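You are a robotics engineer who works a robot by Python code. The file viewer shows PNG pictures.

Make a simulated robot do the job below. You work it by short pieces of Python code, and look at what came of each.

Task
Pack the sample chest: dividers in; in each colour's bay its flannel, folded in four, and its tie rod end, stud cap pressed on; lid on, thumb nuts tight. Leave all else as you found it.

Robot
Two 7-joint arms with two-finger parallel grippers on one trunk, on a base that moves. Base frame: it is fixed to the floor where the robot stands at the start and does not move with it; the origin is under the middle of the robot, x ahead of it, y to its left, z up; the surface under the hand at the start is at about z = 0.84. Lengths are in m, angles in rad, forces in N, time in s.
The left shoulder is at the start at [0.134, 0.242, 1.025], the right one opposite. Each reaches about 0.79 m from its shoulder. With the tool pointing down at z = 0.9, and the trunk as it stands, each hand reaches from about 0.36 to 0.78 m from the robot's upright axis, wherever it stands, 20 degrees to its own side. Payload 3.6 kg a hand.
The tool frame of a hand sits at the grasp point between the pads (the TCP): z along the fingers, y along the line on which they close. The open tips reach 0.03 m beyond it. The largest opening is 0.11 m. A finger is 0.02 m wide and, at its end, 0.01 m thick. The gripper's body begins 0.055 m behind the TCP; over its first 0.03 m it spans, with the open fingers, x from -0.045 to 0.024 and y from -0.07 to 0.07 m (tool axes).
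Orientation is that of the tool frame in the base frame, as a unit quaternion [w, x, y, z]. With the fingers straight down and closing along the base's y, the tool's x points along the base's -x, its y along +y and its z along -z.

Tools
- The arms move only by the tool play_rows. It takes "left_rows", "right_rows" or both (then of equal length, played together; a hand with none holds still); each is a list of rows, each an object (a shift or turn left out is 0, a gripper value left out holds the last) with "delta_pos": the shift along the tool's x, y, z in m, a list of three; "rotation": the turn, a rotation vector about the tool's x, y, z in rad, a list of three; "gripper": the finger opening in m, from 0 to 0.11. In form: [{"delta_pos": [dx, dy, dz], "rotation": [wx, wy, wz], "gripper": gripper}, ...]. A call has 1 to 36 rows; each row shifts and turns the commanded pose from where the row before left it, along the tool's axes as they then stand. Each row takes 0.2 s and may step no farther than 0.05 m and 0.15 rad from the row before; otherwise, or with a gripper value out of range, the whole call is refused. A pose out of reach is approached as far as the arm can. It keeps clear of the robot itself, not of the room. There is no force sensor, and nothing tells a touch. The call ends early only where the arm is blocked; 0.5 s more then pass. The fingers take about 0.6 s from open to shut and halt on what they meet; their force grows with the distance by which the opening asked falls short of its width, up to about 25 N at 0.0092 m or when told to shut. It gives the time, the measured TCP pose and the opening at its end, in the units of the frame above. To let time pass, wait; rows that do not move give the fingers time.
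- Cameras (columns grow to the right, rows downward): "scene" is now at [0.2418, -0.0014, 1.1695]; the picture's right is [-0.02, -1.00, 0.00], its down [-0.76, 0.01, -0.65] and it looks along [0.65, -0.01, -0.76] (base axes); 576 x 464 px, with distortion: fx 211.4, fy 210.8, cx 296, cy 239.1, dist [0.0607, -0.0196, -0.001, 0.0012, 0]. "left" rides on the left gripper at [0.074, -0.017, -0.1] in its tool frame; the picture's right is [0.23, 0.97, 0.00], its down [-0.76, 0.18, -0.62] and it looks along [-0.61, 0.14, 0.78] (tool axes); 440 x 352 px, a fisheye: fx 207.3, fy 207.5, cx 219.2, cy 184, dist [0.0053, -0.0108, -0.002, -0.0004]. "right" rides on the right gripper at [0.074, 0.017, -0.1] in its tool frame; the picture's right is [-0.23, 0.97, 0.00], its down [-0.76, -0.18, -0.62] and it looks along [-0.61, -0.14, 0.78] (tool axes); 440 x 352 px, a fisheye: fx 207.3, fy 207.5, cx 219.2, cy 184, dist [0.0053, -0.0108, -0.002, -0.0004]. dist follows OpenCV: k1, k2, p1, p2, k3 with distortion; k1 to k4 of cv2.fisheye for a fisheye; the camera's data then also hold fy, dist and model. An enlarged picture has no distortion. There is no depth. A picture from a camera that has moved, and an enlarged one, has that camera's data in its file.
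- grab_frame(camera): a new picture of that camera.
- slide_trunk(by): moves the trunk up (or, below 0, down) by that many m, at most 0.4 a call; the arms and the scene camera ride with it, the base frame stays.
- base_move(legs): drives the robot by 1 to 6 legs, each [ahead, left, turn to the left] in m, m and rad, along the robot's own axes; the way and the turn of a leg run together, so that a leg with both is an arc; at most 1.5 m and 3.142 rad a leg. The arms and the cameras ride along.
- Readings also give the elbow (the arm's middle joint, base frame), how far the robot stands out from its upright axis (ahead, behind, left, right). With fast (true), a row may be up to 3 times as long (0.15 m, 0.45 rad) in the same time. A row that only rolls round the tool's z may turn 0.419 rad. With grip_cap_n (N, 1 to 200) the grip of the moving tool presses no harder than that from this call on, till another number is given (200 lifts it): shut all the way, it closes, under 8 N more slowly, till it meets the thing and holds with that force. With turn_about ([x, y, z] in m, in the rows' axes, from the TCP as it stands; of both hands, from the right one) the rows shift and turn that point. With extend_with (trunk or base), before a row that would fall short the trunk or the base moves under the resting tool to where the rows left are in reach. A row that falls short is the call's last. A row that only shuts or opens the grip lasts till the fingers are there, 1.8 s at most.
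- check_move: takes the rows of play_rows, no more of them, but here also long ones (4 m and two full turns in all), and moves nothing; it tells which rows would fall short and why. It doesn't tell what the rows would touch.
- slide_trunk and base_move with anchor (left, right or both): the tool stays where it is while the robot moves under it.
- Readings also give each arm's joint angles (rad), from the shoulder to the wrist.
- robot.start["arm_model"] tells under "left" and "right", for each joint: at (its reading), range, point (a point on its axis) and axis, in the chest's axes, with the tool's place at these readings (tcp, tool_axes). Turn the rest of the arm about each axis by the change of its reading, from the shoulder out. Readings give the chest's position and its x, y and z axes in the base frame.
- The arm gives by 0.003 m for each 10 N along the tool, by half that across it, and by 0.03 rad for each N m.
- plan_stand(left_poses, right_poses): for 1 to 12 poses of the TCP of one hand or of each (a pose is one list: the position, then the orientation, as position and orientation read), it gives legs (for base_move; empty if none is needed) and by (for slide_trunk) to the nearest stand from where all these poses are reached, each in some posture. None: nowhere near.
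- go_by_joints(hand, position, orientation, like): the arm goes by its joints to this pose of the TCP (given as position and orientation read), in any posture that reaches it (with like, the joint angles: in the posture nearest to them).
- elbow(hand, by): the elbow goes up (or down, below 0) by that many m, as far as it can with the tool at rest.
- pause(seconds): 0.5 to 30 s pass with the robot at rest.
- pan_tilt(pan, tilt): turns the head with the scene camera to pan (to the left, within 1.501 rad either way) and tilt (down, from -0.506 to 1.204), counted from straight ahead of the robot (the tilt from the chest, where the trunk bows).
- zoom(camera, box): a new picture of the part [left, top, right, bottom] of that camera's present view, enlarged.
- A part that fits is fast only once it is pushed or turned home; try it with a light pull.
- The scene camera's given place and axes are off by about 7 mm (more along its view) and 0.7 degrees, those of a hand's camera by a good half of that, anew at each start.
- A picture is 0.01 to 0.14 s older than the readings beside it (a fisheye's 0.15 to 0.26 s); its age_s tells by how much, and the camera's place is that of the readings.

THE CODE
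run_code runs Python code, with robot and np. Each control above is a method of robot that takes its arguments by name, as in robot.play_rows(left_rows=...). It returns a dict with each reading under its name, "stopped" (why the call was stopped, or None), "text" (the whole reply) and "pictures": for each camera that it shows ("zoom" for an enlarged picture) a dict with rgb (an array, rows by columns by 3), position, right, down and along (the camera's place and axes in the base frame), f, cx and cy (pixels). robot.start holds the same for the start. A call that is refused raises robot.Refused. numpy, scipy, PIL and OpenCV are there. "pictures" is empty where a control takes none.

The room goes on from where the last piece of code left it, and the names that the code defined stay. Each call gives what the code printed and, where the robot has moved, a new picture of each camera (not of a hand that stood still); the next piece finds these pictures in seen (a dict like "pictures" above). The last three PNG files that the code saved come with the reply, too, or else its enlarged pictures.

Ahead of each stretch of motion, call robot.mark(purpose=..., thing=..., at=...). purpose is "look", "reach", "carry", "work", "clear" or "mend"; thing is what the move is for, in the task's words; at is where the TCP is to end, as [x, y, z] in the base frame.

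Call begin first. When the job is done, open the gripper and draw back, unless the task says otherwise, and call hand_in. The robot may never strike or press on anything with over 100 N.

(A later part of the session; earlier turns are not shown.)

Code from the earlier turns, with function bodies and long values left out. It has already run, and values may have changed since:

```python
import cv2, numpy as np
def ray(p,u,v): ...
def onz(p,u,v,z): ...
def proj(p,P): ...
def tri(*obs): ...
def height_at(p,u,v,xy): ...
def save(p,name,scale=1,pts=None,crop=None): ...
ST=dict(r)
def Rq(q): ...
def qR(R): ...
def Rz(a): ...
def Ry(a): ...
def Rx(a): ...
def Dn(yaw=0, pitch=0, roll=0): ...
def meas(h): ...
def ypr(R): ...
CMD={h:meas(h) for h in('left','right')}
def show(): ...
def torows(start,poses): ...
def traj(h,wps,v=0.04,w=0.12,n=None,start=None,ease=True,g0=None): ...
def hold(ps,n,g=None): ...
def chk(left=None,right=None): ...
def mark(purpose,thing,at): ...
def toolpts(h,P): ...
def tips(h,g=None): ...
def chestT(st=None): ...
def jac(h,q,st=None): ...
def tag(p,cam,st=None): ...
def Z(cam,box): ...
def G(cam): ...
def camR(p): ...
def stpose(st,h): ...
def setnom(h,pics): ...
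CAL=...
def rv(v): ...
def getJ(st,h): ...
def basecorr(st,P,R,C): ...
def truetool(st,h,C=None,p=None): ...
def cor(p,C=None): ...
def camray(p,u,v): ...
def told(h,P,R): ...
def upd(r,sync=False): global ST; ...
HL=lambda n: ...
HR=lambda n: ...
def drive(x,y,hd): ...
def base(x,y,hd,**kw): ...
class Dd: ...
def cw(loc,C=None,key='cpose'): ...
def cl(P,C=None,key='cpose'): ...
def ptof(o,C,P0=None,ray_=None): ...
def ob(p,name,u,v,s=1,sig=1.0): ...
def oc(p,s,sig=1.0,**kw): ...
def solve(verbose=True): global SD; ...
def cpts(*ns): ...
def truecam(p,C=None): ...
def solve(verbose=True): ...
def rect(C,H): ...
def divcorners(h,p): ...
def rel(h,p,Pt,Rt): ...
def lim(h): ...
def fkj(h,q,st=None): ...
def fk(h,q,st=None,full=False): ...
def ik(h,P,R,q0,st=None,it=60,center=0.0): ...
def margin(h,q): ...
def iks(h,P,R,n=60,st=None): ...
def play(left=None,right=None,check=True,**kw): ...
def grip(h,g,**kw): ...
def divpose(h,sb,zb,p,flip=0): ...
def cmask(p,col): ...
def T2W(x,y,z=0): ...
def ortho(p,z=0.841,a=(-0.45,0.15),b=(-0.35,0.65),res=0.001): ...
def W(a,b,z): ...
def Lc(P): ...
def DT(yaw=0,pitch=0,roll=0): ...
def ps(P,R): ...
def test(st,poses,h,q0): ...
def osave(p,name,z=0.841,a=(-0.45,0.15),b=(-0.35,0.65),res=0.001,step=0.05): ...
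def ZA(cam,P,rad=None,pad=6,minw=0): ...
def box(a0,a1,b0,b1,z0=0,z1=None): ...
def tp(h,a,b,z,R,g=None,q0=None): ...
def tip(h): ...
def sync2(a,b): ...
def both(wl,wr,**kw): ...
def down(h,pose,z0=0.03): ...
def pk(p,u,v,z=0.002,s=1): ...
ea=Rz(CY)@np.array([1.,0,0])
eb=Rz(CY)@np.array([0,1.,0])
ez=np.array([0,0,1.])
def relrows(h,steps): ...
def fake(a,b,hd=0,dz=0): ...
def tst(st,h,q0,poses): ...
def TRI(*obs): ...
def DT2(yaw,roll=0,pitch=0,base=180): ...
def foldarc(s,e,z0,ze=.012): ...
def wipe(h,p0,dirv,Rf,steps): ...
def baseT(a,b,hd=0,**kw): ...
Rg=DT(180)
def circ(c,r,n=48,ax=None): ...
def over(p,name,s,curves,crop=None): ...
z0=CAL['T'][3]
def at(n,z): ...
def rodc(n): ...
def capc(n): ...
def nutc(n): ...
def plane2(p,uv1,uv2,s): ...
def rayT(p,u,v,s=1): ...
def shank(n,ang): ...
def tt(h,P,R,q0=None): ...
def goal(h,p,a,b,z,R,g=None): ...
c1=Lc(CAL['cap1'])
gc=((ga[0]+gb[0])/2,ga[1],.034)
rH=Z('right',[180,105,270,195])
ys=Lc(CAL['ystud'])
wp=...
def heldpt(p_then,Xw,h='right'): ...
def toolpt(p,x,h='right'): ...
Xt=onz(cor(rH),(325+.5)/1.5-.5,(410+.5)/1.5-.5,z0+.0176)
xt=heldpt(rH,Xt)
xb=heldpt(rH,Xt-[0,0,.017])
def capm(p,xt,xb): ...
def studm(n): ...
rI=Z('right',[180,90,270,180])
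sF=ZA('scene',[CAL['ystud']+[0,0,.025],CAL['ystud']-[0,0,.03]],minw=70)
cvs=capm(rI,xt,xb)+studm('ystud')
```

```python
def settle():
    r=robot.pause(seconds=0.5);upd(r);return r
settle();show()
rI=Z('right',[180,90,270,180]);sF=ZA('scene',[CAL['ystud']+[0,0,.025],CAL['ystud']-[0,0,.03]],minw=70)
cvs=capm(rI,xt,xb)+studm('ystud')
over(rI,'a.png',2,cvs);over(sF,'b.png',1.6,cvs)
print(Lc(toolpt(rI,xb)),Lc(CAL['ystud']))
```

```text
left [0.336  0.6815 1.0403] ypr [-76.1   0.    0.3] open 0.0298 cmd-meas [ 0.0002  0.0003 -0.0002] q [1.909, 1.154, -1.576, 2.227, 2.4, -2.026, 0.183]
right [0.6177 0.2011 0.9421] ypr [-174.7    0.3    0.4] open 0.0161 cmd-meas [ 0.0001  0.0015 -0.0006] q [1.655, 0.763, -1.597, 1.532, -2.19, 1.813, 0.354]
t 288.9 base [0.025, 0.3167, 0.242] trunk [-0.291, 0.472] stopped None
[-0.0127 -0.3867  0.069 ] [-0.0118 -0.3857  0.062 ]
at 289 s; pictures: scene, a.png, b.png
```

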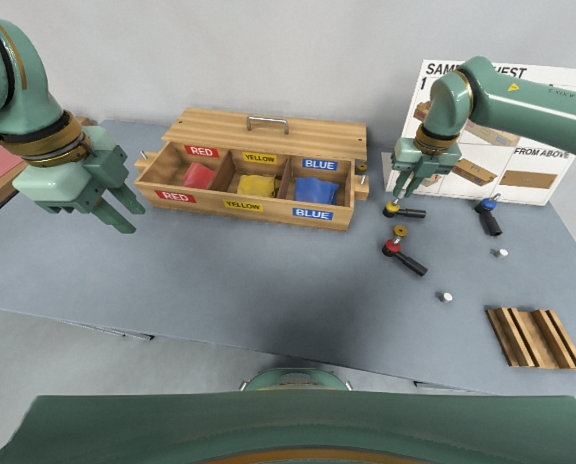

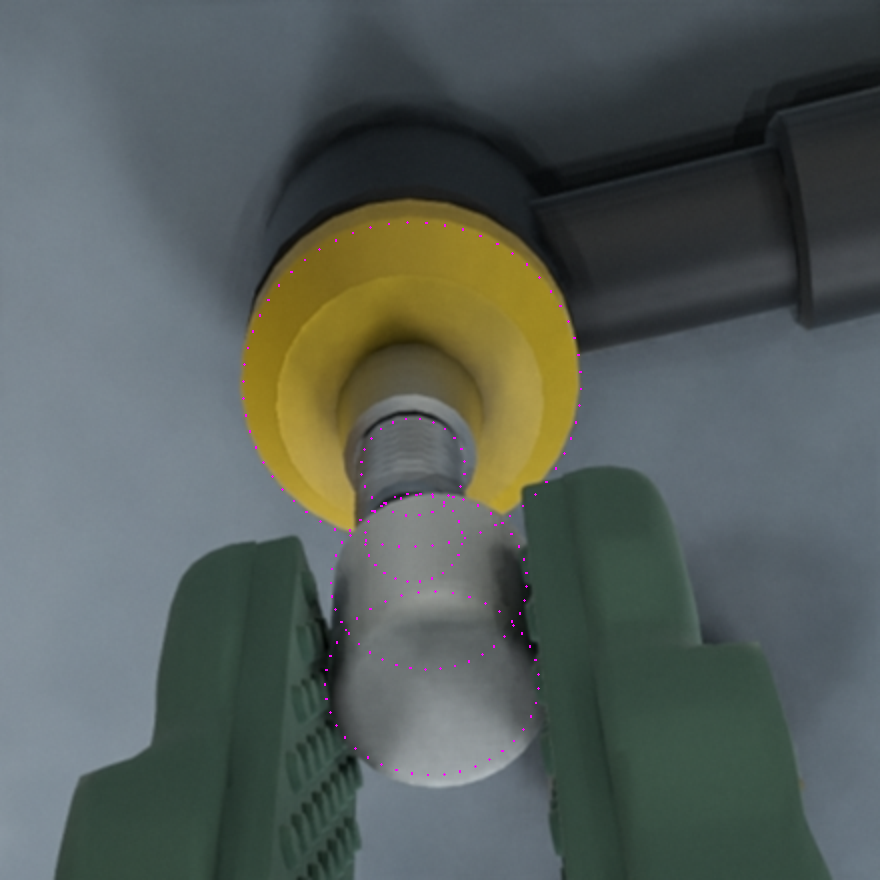

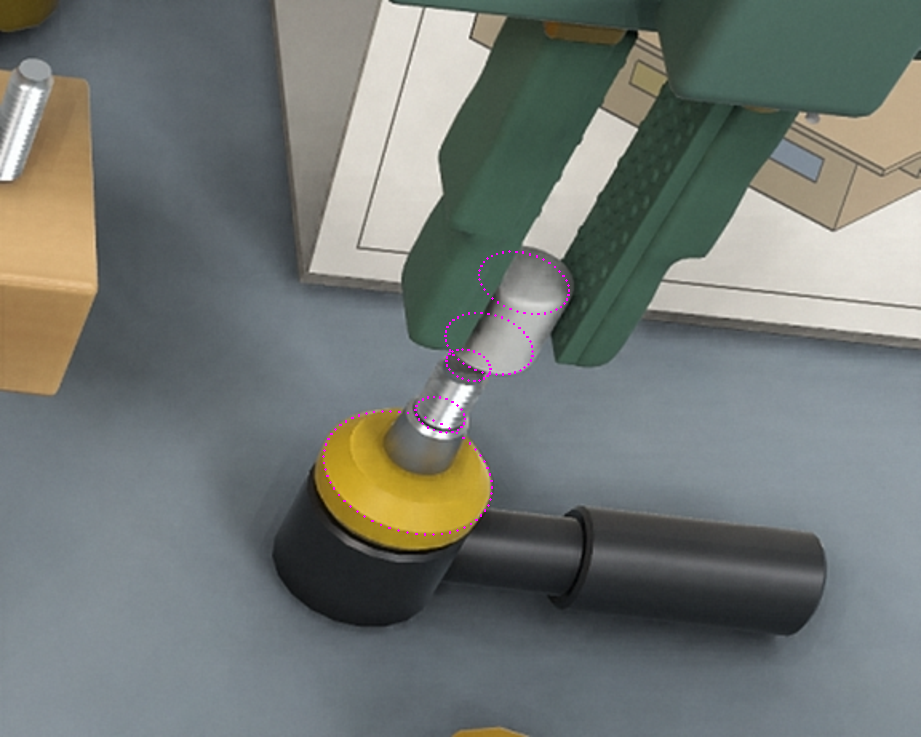

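```python
def shift(h,da,db,dz,n=1,g=None):
    P,R=CMD[h];d=da*ea+db*eb+dz*ez;return [(P+d*(i+1)/n,R,g) for i in range(n)]
def capnow():
    P,R=truetool(ST,'right');return Lc(P+R@xb)
tg=Lc(CAL['ystud'])+[0,.0004,0]
mark('work','stud cap',list(W(tg[0],tg[1],.083)))
e=tg-capnow()
r=play(right=shift('right',e[0],e[1],-.005,2));print(capnow()-tg)
e=tg-capnow()
r=play(right=shift('right',e[0]*.7,e[1]*.7,-.003,1)+[(CMD['right'][0]+e[0]*.7*ea+e[1]*.7*eb-z*ez,CMD['right'][1],None) for z in(.006,.009,.012)]);settle();show();print(capnow()-tg)
rI=Z('right',[180,90,270,180]);sF=ZA('scene',[CAL['ystud']+[0,0,.025],CAL['ystud']-[0,0,.03]],minw=70)
cvs=capm(rI,xt,xb)+studm('ystud')
over(rI,'a.png',1.6,cvs);over(sF,'b.png',1.4,cvs)
```

```text
[ 0.0002 -0.0003  0.0018]
left [0.336  0.6815 1.0404] ypr [-76.1   0.    0.3] open 0.0298 cmd-meas [ 0.0002  0.0003 -0.0003] q [1.909, 1.154, -1.576, 2.227, 2.4, -2.026, 0.183]
right [0.6184 0.2021 0.9254] ypr [-174.6    0.3    0.4] open 0.0161 cmd-meas [-0.0001  0.0021 -0.0009] q [1.621, 0.754, -1.597, 1.518, -2.197, 1.778, 0.367]
t 291.3 base [0.025, 0.3167, 0.242] trunk [-0.291, 0.472] stopped None
[ 0.0002 -0.0004 -0.0097]
at 291 s; pictures: scene, right, a.png, b.png
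```

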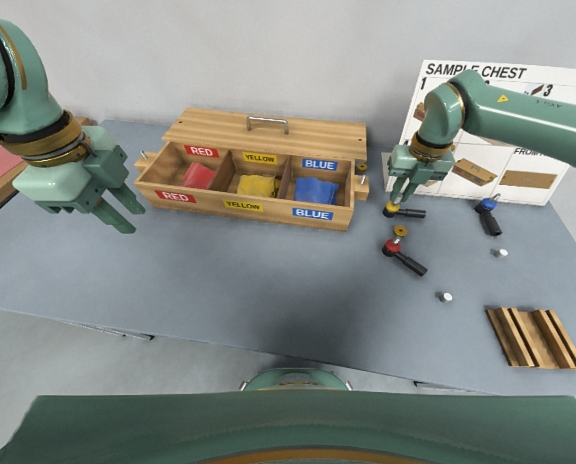

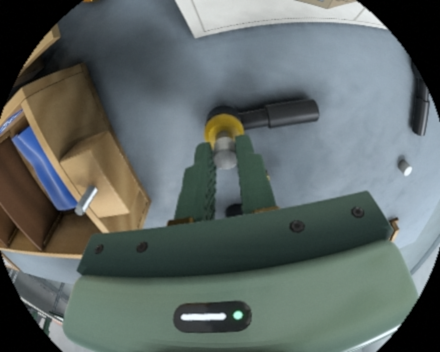

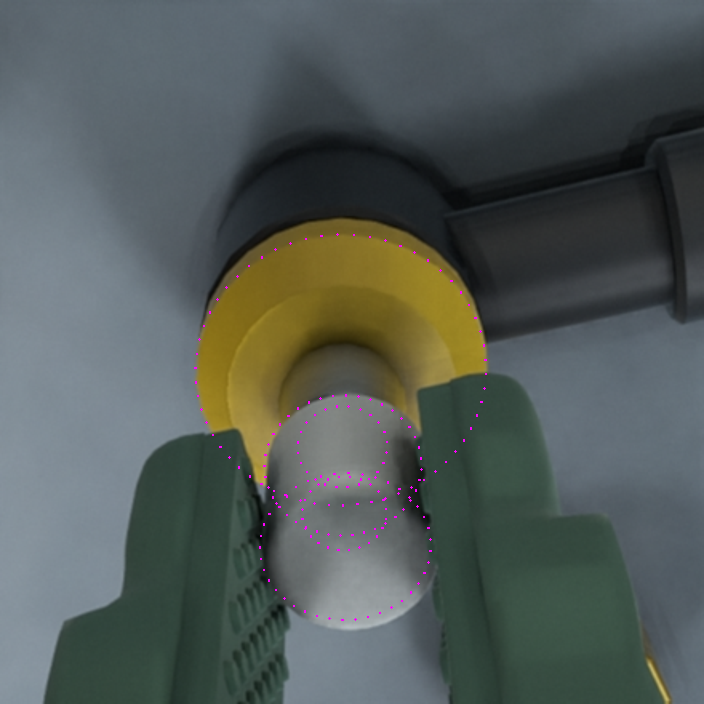

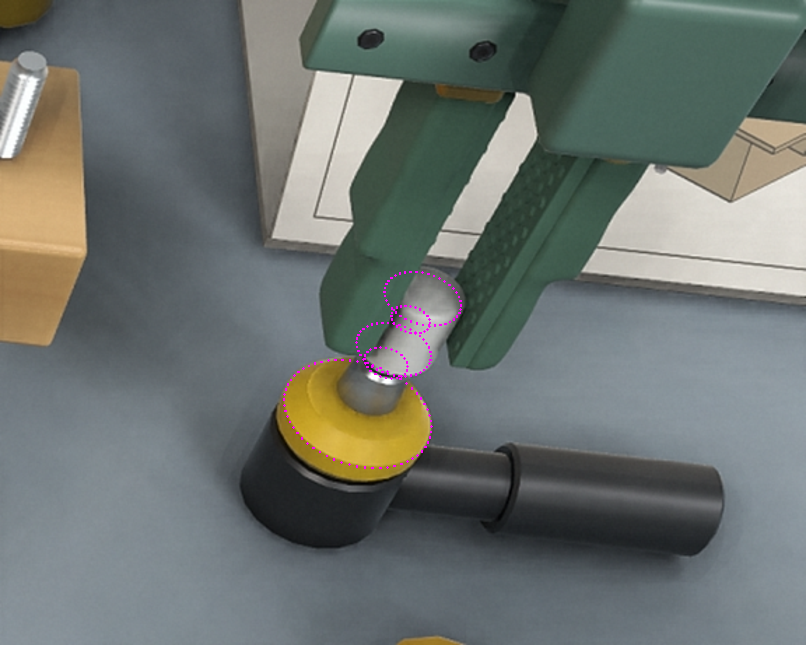

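```python
r=play(right=shift('right',0,0,-.008,3));show();print(capnow()-tg)
r=play(right=shift('right',0,0,-.004,2));settle();show();print(capnow()-tg)
rI=Z('right',[180,90,270,180]);sF=ZA('scene',[CAL['ystud']+[0,0,.025],CAL['ystud']-[0,0,.03]],minw=70)
cvs=capm(rI,xt,xb)+studm('ystud')
over(rI,'a.png',1.6,cvs);over(sF,'b.png',1.6,cvs)
```

```text
left [0.3355 0.6815 1.0404] ypr [-76.1   0.    0.3] open 0.0298 cmd-meas [ 0.0007  0.0003 -0.0003] q [1.909, 1.154, -1.576, 2.225, 2.398, -2.026, 0.183]
right [0.6184 0.2025 0.9211] ypr [-174.7    0.     0.3] open 0.0161 cmd-meas [-0.0001  0.0017 -0.0046] q [1.609, 0.752, -1.597, 1.515, -2.201, 1.766, 0.372]
t 292.2 base [0.025, 0.3167, 0.242] trunk [-0.291, 0.472] stopped None
[ 0.0004  0.     -0.014 ]
left [0.3347 0.6815 1.0404] ypr [-76.1   0.    0.3] open 0.0298 cmd-meas [ 0.0015  0.0003 -0.0003] q [1.909, 1.154, -1.576, 2.225, 2.398, -2.025, 0.182]
right [0.6184 0.2026 0.921 ] ypr [-174.7   -0.1    0.3] open 0.0161 cmd-meas [-0.0001  0.0016 -0.0085] q [1.609, 0.75, -1.595, 1.513, -2.203, 1.765, 0.374]
t 293.3 base [0.025, 0.3167, 0.242] trunk [-0.291, 0.472] stopped None
[ 0.0005  0.0001 -0.0141]
at 293 s; pictures: scene, right, a.png, b.png
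```

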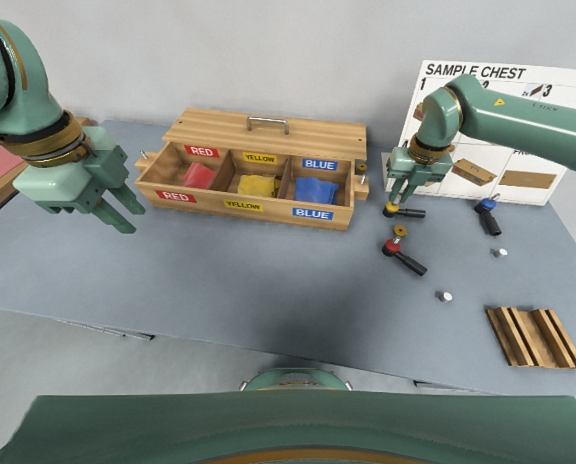

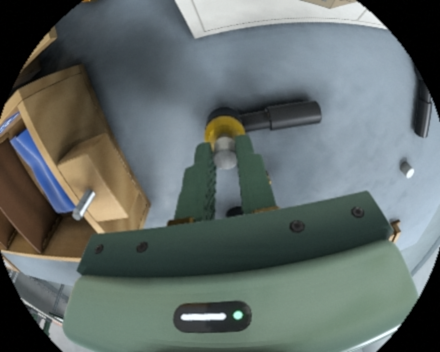

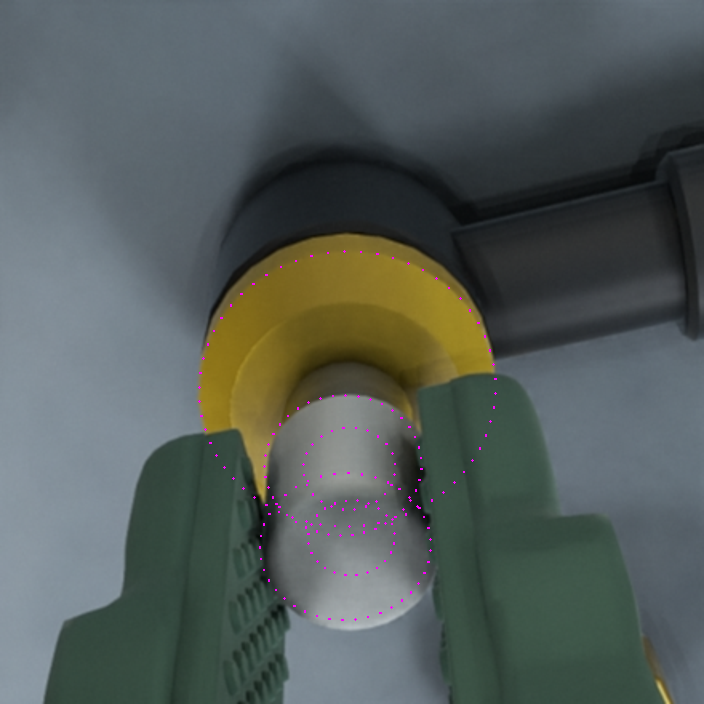

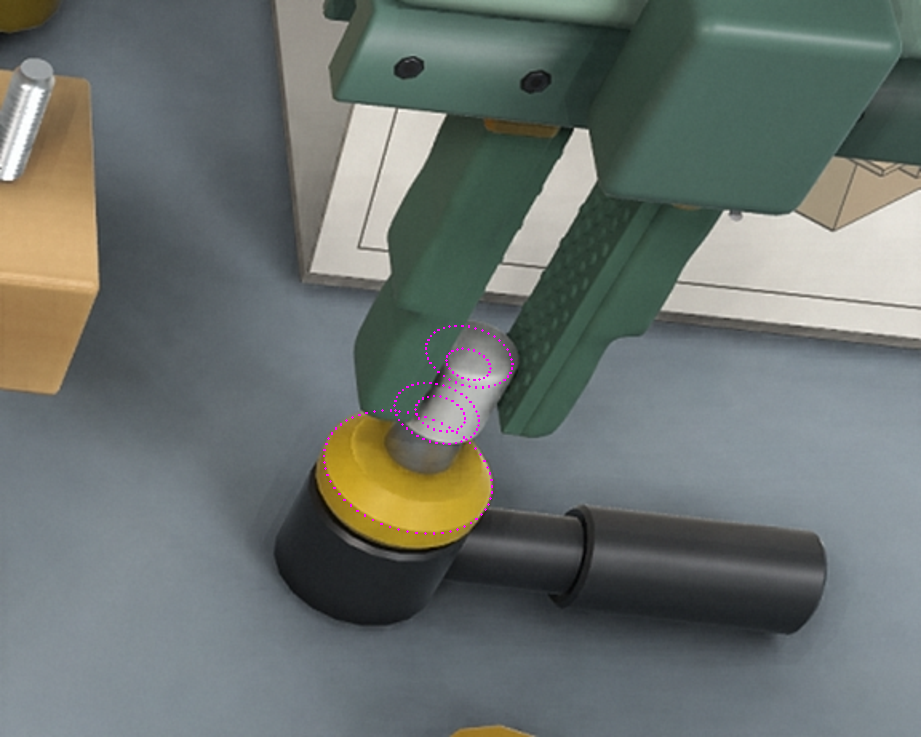

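```python
r=play(right=shift('right',0,0,.0145,3));settle();show();print(capnow()-tg)
rI=Z('right',[180,90,270,180]);sF=ZA('scene',[CAL['ystud']+[0,0,.025],CAL['ystud']-[0,0,.03]],minw=70)
cvs=capm(rI,xt,xb)+studm('ystud')
over(rI,'a.png',1.6,cvs);over(sF,'b.png',1.6,cvs)
```

```text
left [0.3361 0.6814 1.0405] ypr [-76.1   0.    0.3] open 0.0298 cmd-meas [ 0.0001  0.0004 -0.0004] q [1.911, 1.154, -1.576, 2.227, 2.4, -2.026, 0.183]
right [0.6185 0.2022 0.9265] ypr [-174.6    0.2    0.3] open 0.0161 cmd-meas [-0.0002  0.002   0.0005] q [1.621, 0.756, -1.595, 1.52, -2.196, 1.78, 0.365]
t 294.7 base [0.025, 0.3167, 0.242] trunk [-0.291, 0.472] stopped None
[ 0.0003 -0.0003 -0.0086]
at 295 s; pictures: scene, right, a.png, b.png
```

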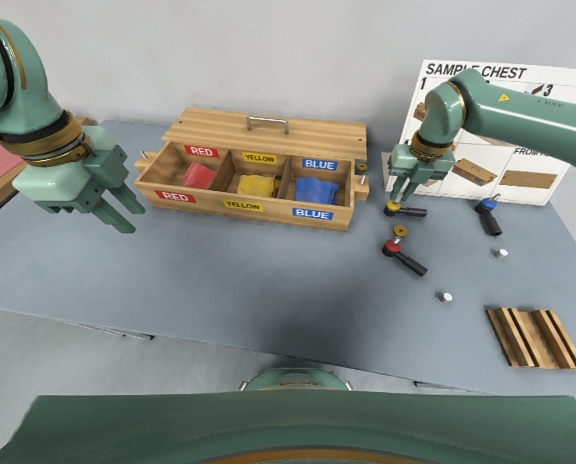

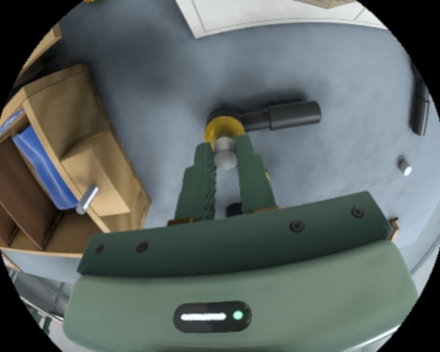

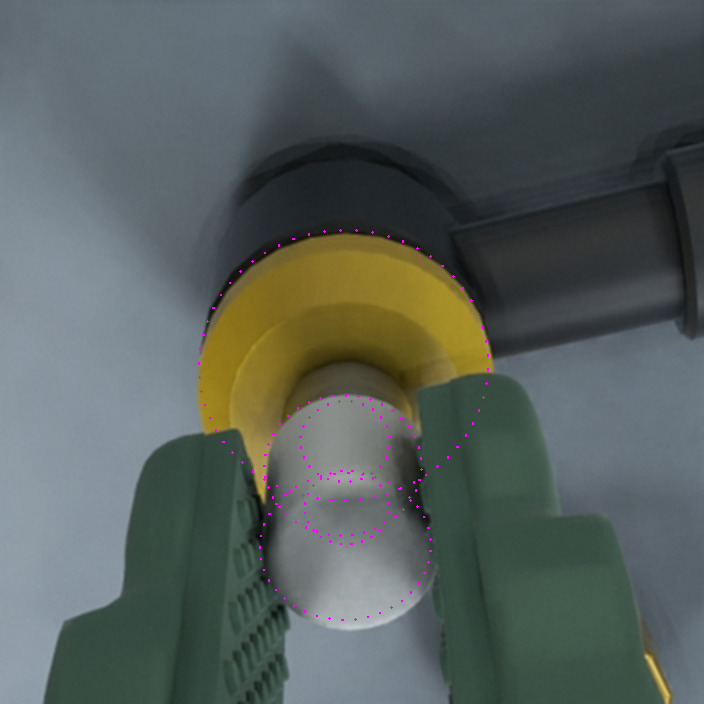

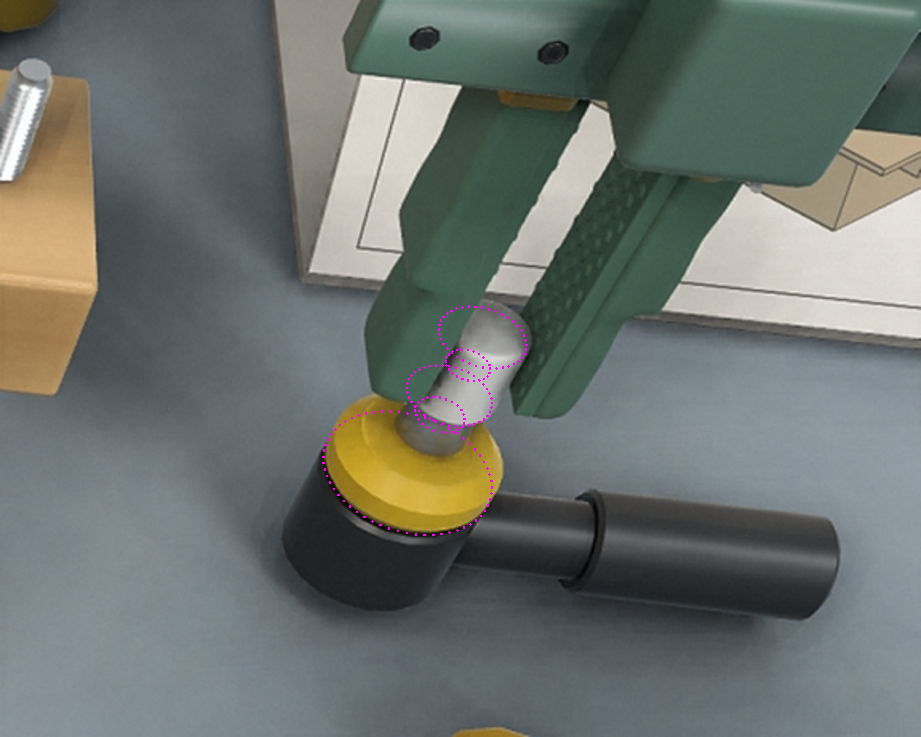

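```python
mark('clear','stud cap',list(W(-.012,-.386,.11)))
t=shift('right',0,0,-.0065,2)
t+=[(t[-1][0],t[-1][1],.034)]*2
c2=Lc(CAL['cap2']);R90=DT(90)
wp=[tp('right',-.014,-.389,.085,Rg,.034),tp('right',-.06,-.51,.10,DT(135),.034),tp('right',c2[0]+.004,c2[1]+.012,.06,DT(95),.034),tp('right',c2[0],c2[1],.04,R90,.034)]
t2=traj('right',wp,start=t[-1][:2],g0=.034,v=.035,w=.135)
r=play(right=t)
mark('reach','stud cap',list(W(c2[0],c2[1],.036)))
r=play(right=t2);settle();show();print(tip('right'))
cv=rodc('ystud')+rodc('rstud')+rodc('bstud')+capc('cap2')+capc('cap3')
rE=ZA('right',capc('cap2')[0],minw=100);over(rE,'a.png',2,cv)
rG=ZA('right',np.vstack(rodc('bstud')),minw=80);over(rG,'b.png',1.5,cv)
sG=Z('scene',[372,190,468,267]);over(sG,'c.png',1.6,cv)
```

```text
left [0.3359 0.6813 1.0404] ypr [-76.1   0.    0.3] open 0.0298 cmd-meas [ 0.0003  0.0005 -0.0003] q [1.909, 1.154, -1.576, 2.227, 2.4, -2.026, 0.183]
right [ 0.5407 -0.0497  0.9073] ypr [95.3  0.1  0.4] open 0.0341 cmd-meas [ 0.0013  0.0019 -0.0009] q [1.4, 1.461, -1.459, 1.791, -2.143, 1.646, 1.564]
t 299.5 base [0.025, 0.3167, 0.242] trunk [-0.291, 0.472] stopped None
[-0.1107 -0.6309  0.0409]
at 299 s; pictures: scene, right, a.png, b.png, c.png
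```

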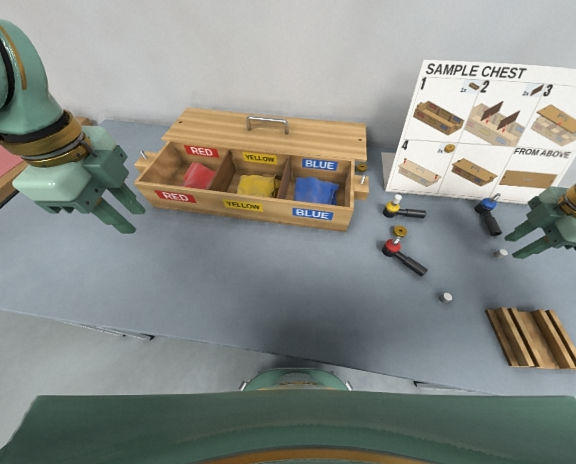

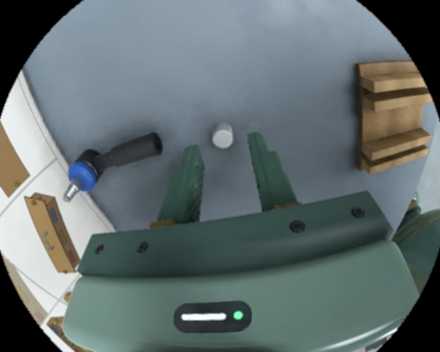

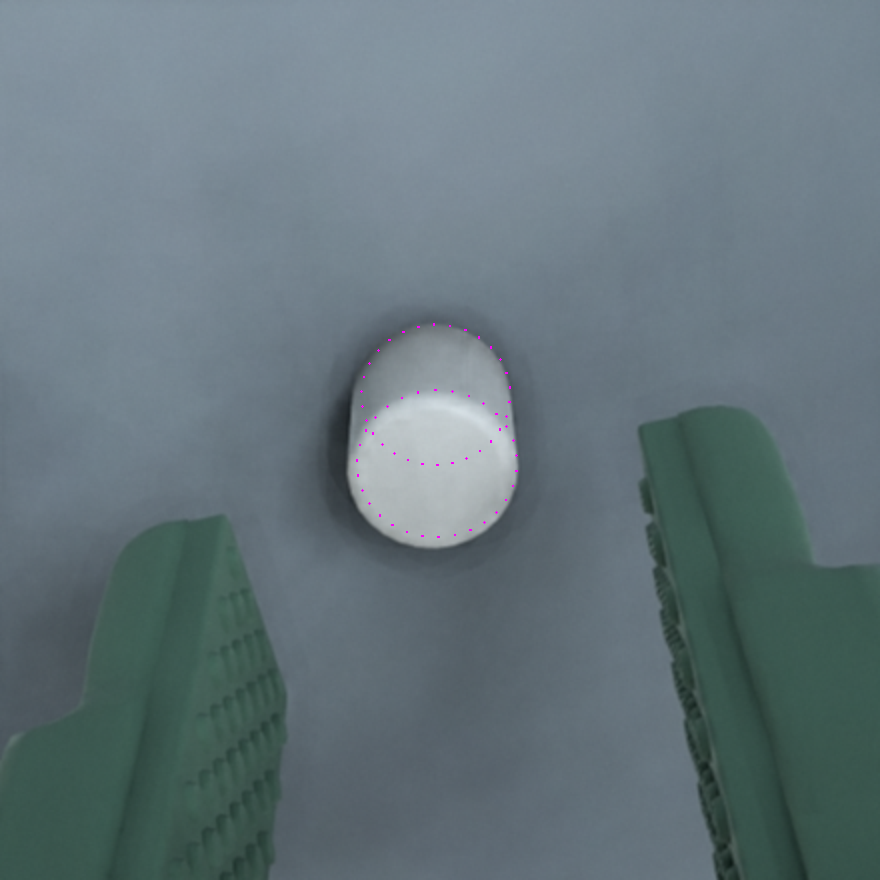

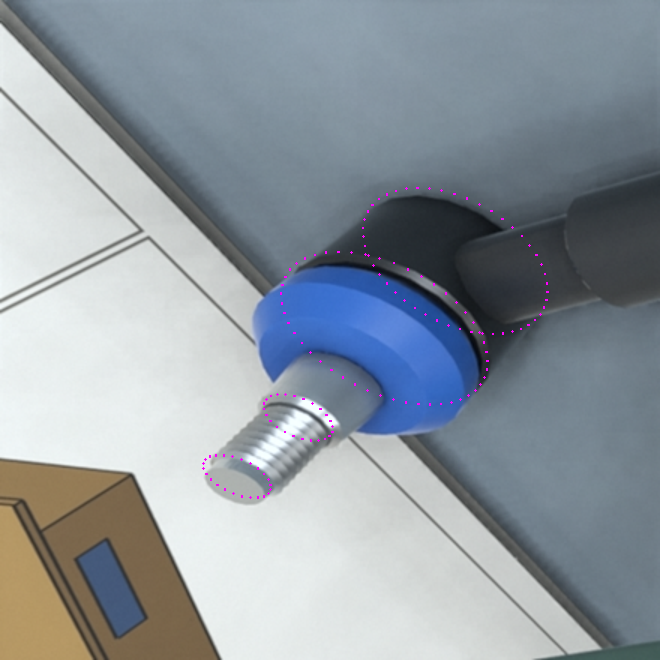

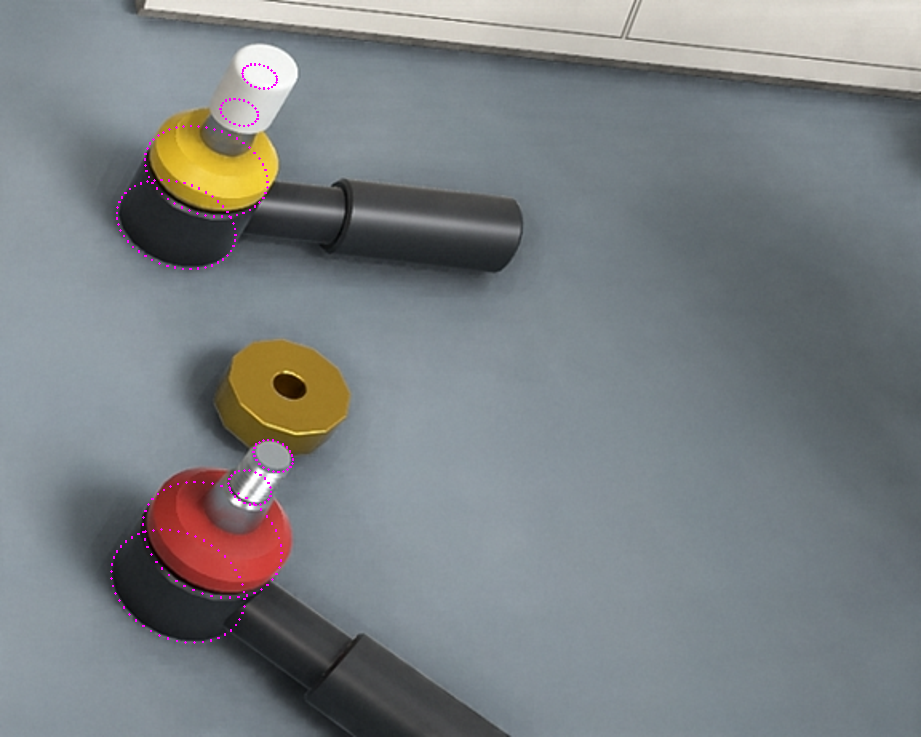

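```python
ob(rE,'cap2',433,472,2,1.5);ob(rG,'bstud',237,484,1.5)
solve(False)
for n in('bstud','cap2','cap3','rstud'): print(n,Lc(CAL[n]),SD[n])
c2=Lc(CAL['cap2'])
ga=tp('right',c2[0],c2[1],.0065,R90,.034);gb=goal('right',rE,c2[0],c2[1],.0065,R90,.034)
gc=((ga[0]*.25+gb[0]*.75),ga[1],.034)
r=play(right=down('right',gc,.034));print(tip('right'))
assert np.linalg.norm(tip('right')[:2]-c2[:2])<.002
mark('carry','stud cap',list(W(.036,-.634,.104)))
r=play(right=[(gc[0],gc[1],g) for g in(.02,0,0)],check=False);show();print(tip('right'))
rH=Z('right',[180,105,270,195])
Xt=onz(cor(rH),(325+.5)/1.5-.5,(410+.5)/1.5-.5,z0+.0176);xt=heldpt(rH,Xt);xb=heldpt(rH,Xt-[0,0,.017]);print('cap in tool',xt,xb)
over(rH,'a.png',1.5,capm(rH,xt,xb))
bs=Lc(CAL['bstud'])
wp=[tp('right',c2[0]+.003,c2[1],.04,R90),tp('right',-.06,bs[1],.082,R90),tp('right',bs[0]-.012,bs[1]+.001,.085,R90),tp('right',bs[0]+.0005,bs[1]+.0012,.075,R90)]
r=play(right=traj('right',wp,v=.028));settle();show();print(tip('right'))
rI=Z('right',[180,90,270,180]);sF=ZA('scene',[CAL['bstud']+[0,0,.025],CAL['bstud']-[0,0,.03]],minw=70)
cvs=capm(rI,xt,xb)+studm('bstud')
over(rI,'b.png',2,cvs);over(sF,'c.png',1.6,cvs)
print(Lc(toolpt(rI,xb)),Lc(CAL['bstud']))
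```

```text
chi2 131.4 nobs 275 bad []
bstud [ 0.0362 -0.6334  0.0621] [0.0011 0.0011 0.0011]
cap2 [-0.1093 -0.6294  0.0176] [0.0011 0.001  0.0011]
cap3 [-0.2411 -0.48    0.0176] [0.0011 0.001  0.0011]
rstud [-0.1372 -0.3762  0.0621] [0.0009 0.0008 0.001 ]
[-0.1086 -0.6297  0.0067]
left [0.3359 0.6814 1.0404] ypr [-76.1   0.    0.3] open 0.0298 cmd-meas [ 0.0003  0.0004 -0.0003] q [1.909, 1.154, -1.576, 2.227, 2.4, -2.026, 0.183]
right [ 0.5424 -0.0483  0.8733] ypr [95.3  0.   0.5] open 0.0161 cmd-meas [ 0.0009  0.0021 -0.0008] q [1.33, 1.426, -1.48, 1.751, -2.128, 1.534, 1.609]
t 301.3 base [0.025, 0.3167, 0.242] trunk [-0.291, 0.472] stopped None
[-0.1088 -0.6298  0.0067]
cap in tool [-0.0003 -0.0005  0.0192] [-0.0002 -0.0005  0.0362]
left [0.336  0.6814 1.0404] ypr [-76.1   0.    0.3] open 0.0298 cmd-meas [ 0.0002  0.0004 -0.0003] q [1.908, 1.154, -1.576, 2.225, 2.398, -2.025, 0.182]
right [ 0.6879 -0.0394  0.9424] ypr [95.3 -0.5  0.4] open 0.0161 cmd-meas [ 0.0011  0.0016 -0.0003] q [1.587, 0.991, -1.473, 1.026, -2.217, 1.843, 1.171]
t 304.0 base [0.025, 0.3167, 0.242] trunk [-0.291, 0.472] stopped None
[ 0.0355 -0.6338  0.0753]
[ 0.0358 -0.6339  0.0693] [ 0.0362 -0.6334  0.0621]
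at 304 s; pictures: scene, right, a.png, b.png, c.png
```

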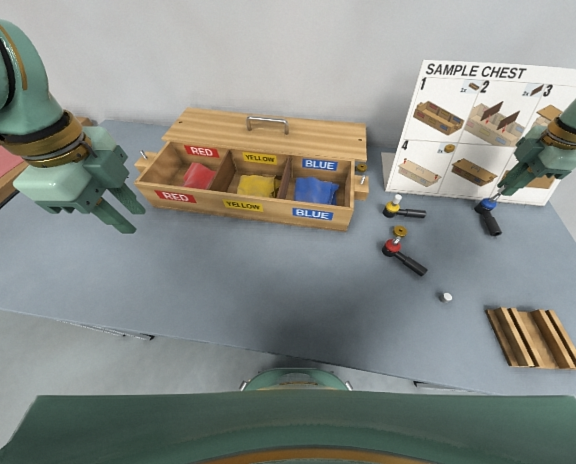

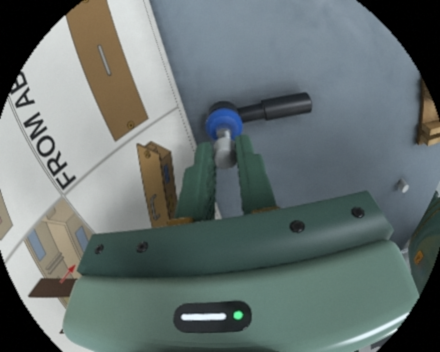

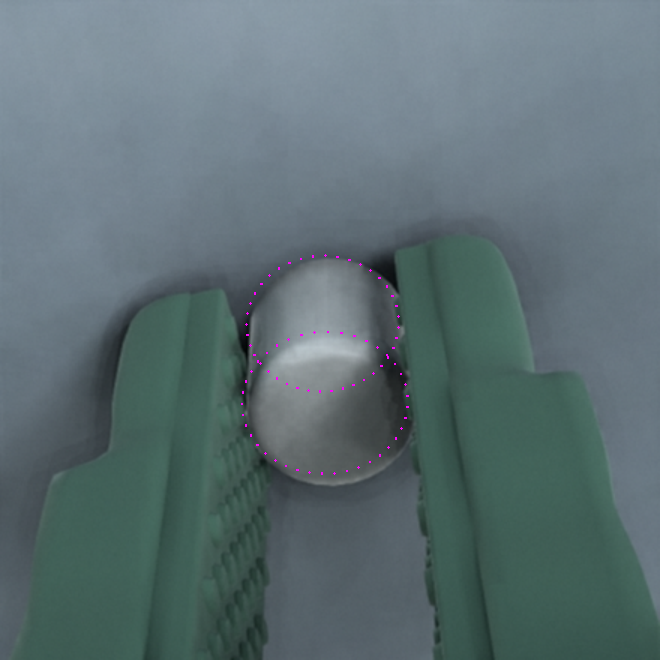

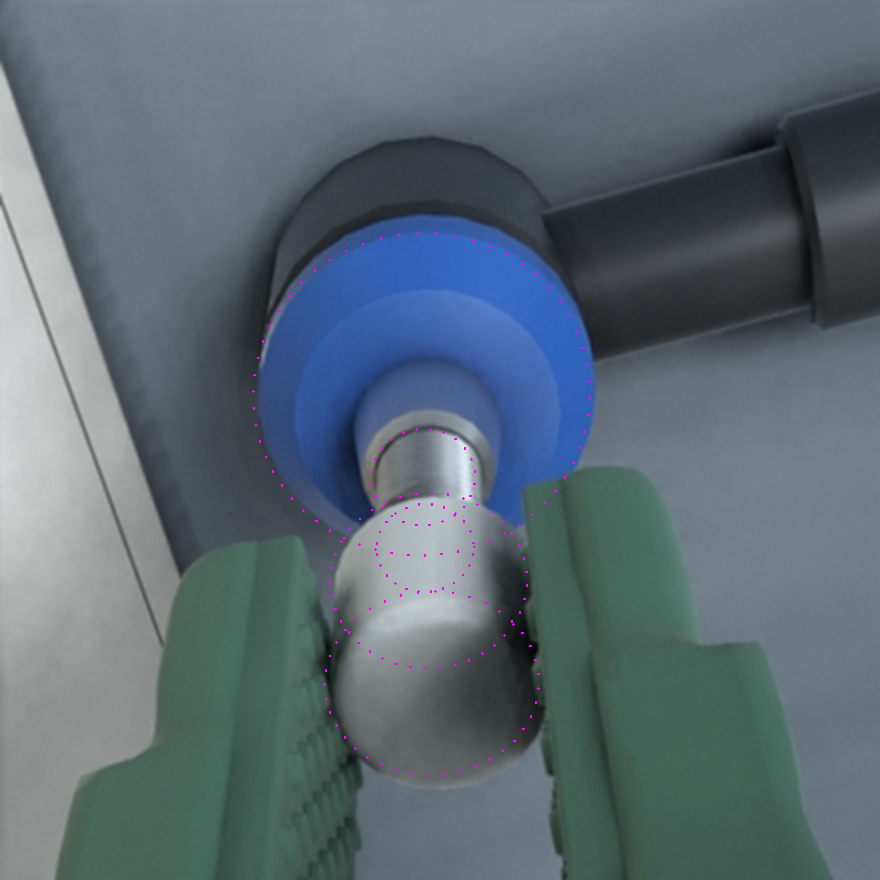

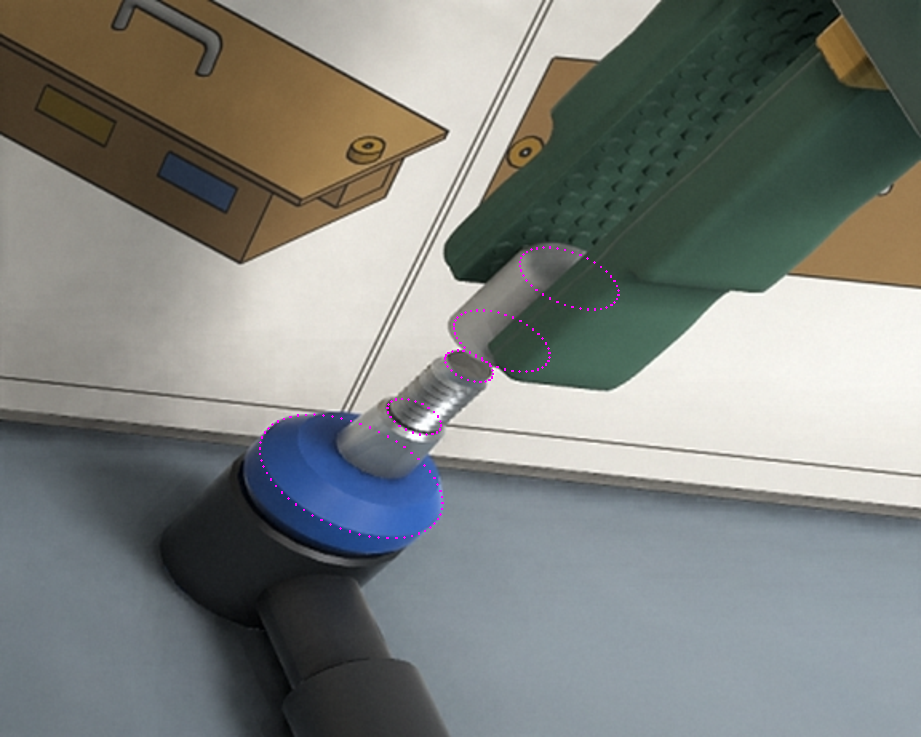

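```python
def presscap(n,off=(0,0)):
    tg=Lc(CAL[n])+[off[0],off[1],0]
    mark('work','stud cap',list(W(tg[0],tg[1],.083)))
    e=tg-capnow();P,R=CMD['right'];P=P+e[0]*ea+e[1]*eb
    z_=-e[2]
    r=play(right=[(P-ez*z,R,None) for z in(.002,.005,.0085,.012,z_+.0095)]);d=capnow()-tg;lag=(CMD['right'][0]-meas('right')[0])[2];print('in',d,lag)
    assert lag>-.0025,'resists early'
    r=play(right=shift('right',0,0,-.0125,4));d=capnow()-tg;lag=(CMD['right'][0]-meas('right')[0])[2];print('pressed',d,lag)
    r=play(right=shift('right',0,0,.0145,3));settle();print('pulled',capnow()-tg)
    rI=Z('right',[180,90,270,180]);sF=ZA('scene',[CAL[n]+[0,0,.025],CAL[n]-[0,0,.03]],minw=70)
    cvs=capm(rI,xt,xb)+studm(n)
    over(rI,'a.png',1.6,cvs);over(sF,'b.png',1.6,cvs)
presscap('bstud',(0,-.0002))
```

```text
in [ 0.0001 -0.0008 -0.0091] -0.0006726243550491118
pressed [ 0.0005 -0.0003 -0.0135] -0.008772624355049108
pulled [ 0.0002 -0.0011 -0.0083]
at 308 s; pictures: scene, right, a.png, b.png
```

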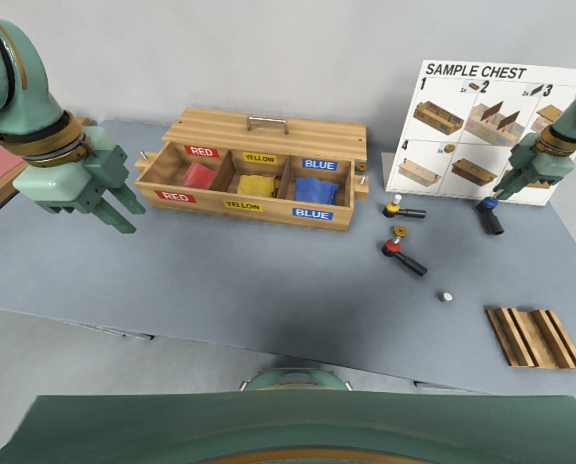

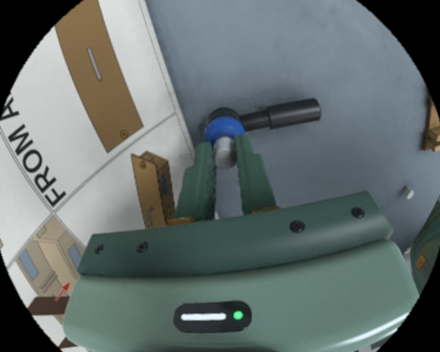

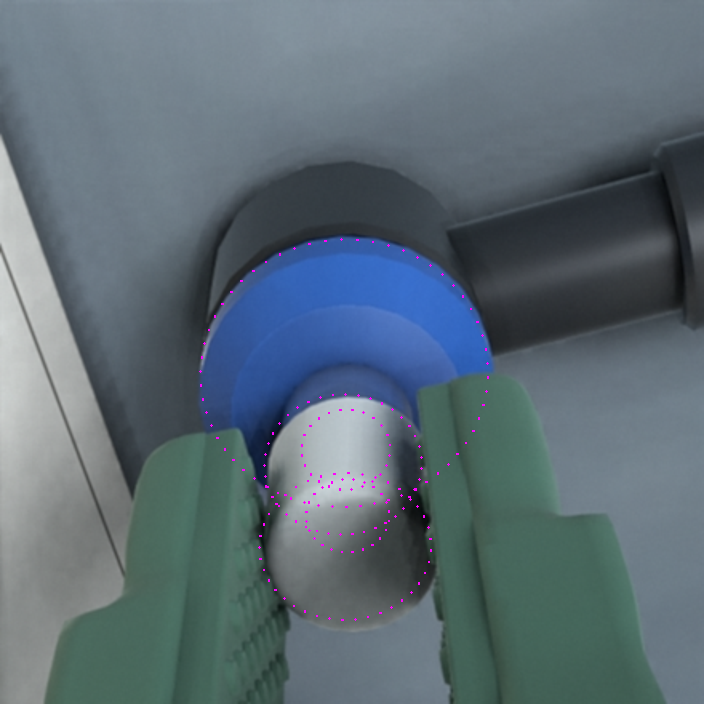

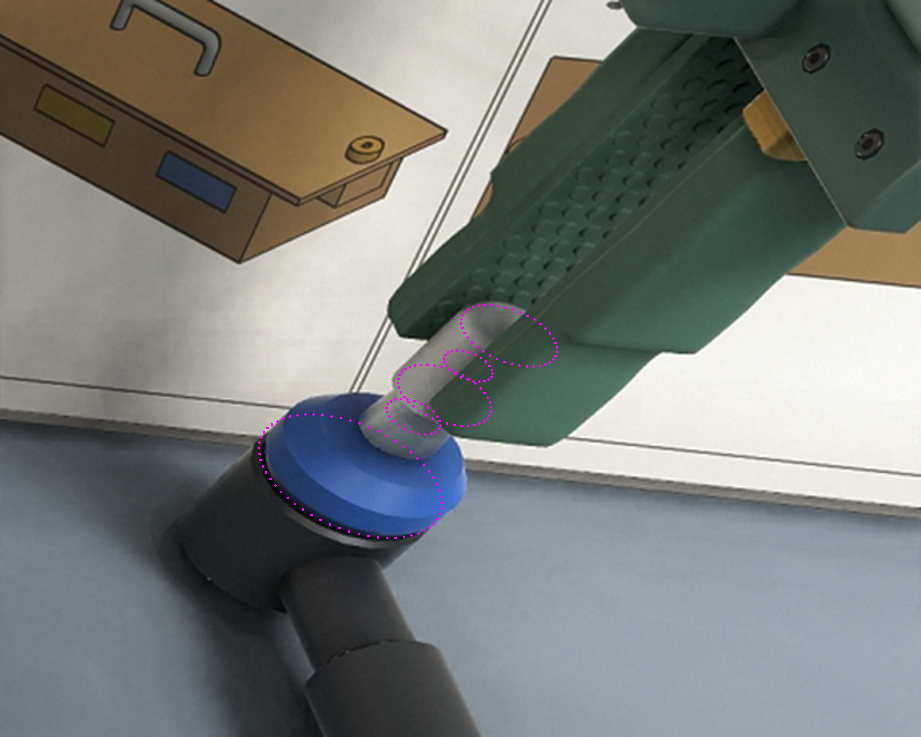

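```python
wp=[tp('right',.03,-.625,.11,R90),tp('right',.015,-.47,.18,R90),tp('right',.022,-.26,.19,R90),tp('right',.031,-.183,.16,R90),tp('right',.032,-.174,.092,R90)]
t=traj('right',wp,v=.03);chk(None,t+[tp('right',.032,-.174,.066,R90)])
mark('carry','blue tie rod end',list(W(.032,-.174,.1)))
r=play(right=t);settle();show();print(tip('right'))
p1=Z('right',[110,30,350,230]);save(p1,'a.png',1.8)
p=ZA('scene',[W(-.1,-.07,0),W(.1,-.07,0.1),W(-.1,-.29,0),W(.1,-.29,0.12)]);save(p,'c.png',1.3)
```

```text
every row is in reach
left [0.3363 0.6817 1.0402] ypr [-76.1   0.1   0.2] open 0.0298 cmd-meas [-0.0001  0.0001 -0.0001] q [1.908, 1.154, -1.576, 2.225, 2.398, -2.025, 0.182]
right [0.6443 0.4159 0.9603] ypr [95.3 -0.7 -0.3] open 0.0161 cmd-meas [-0.001   0.0017 -0.0005] q [1.635, 0.033, -1.445, 0.764, -2.367, 1.943, 1.813]
t 313.0 base [0.025, 0.3167, 0.242] trunk [-0.291, 0.472] stopped None
[ 0.033  -0.1758  0.0925]
at 313 s; pictures: scene, right, a.png, c.png
```

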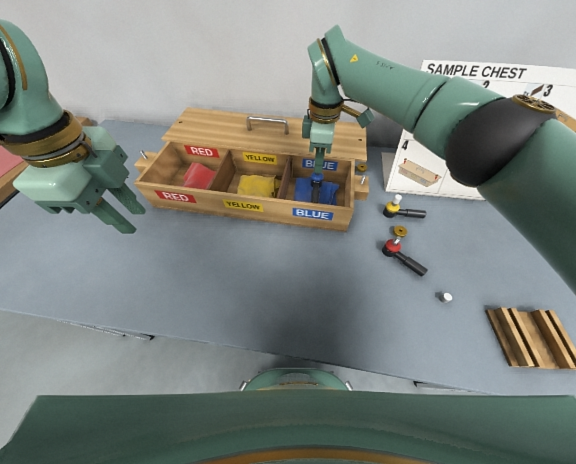

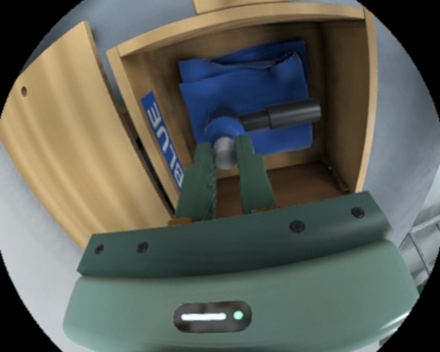

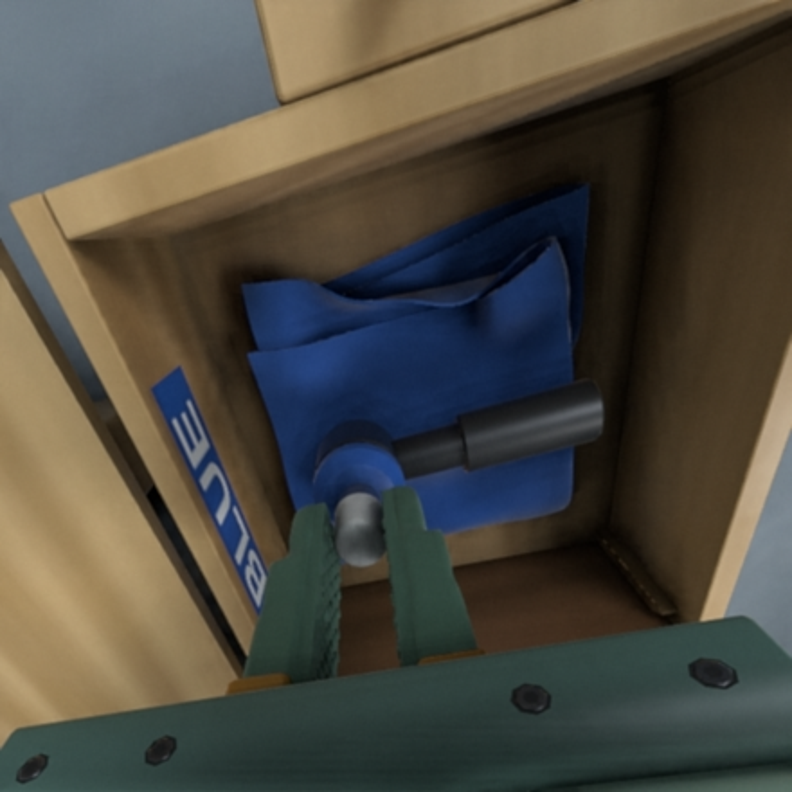

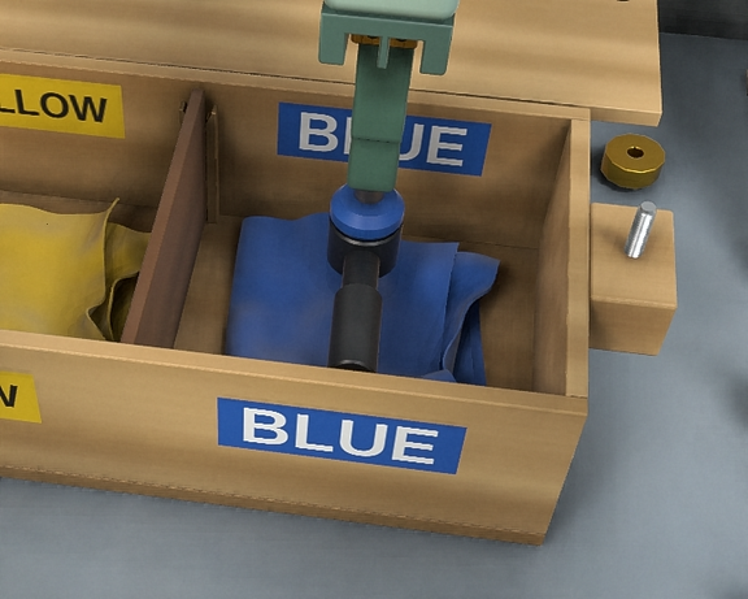

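```python
lidA=Z('right',[5,5,135,135]);save(lidA,'b.png',2)
r=play(right=[tp('right',.032,-.174,z,R90) for z in(.084,.077,.072,.069,.067)]);settle();show();print(tip('right'))
p1=Z('right',[110,30,350,230]);save(p1,'a.png',1.8)
p=ZA('scene',[W(-.1,-.07,0),W(.1,-.07,0.1),W(-.1,-.29,0),W(.1,-.29,0.12)]);save(p,'c.png',1.3)
```

```text
left [0.3362 0.6817 1.0402] ypr [-76.1   0.1   0.2] open 0.0298 cmd-meas [ 0.      0.0001 -0.0001] q [1.908, 1.154, -1.576, 2.225, 2.398, -2.025, 0.182]
right [0.6436 0.4164 0.9358] ypr [95.3 -0.7 -0.3] open 0.0161 cmd-meas [-0.0004  0.0012 -0.0009] q [1.592, 0.024, -1.443, 0.745, -2.372, 1.894, 1.829]
t 314.9 base [0.025, 0.3167, 0.242] trunk [-0.291, 0.472] stopped None
[ 0.0324 -0.1753  0.0679]
at 315 s; pictures: scene, right, b.png, a.png, c.png
```

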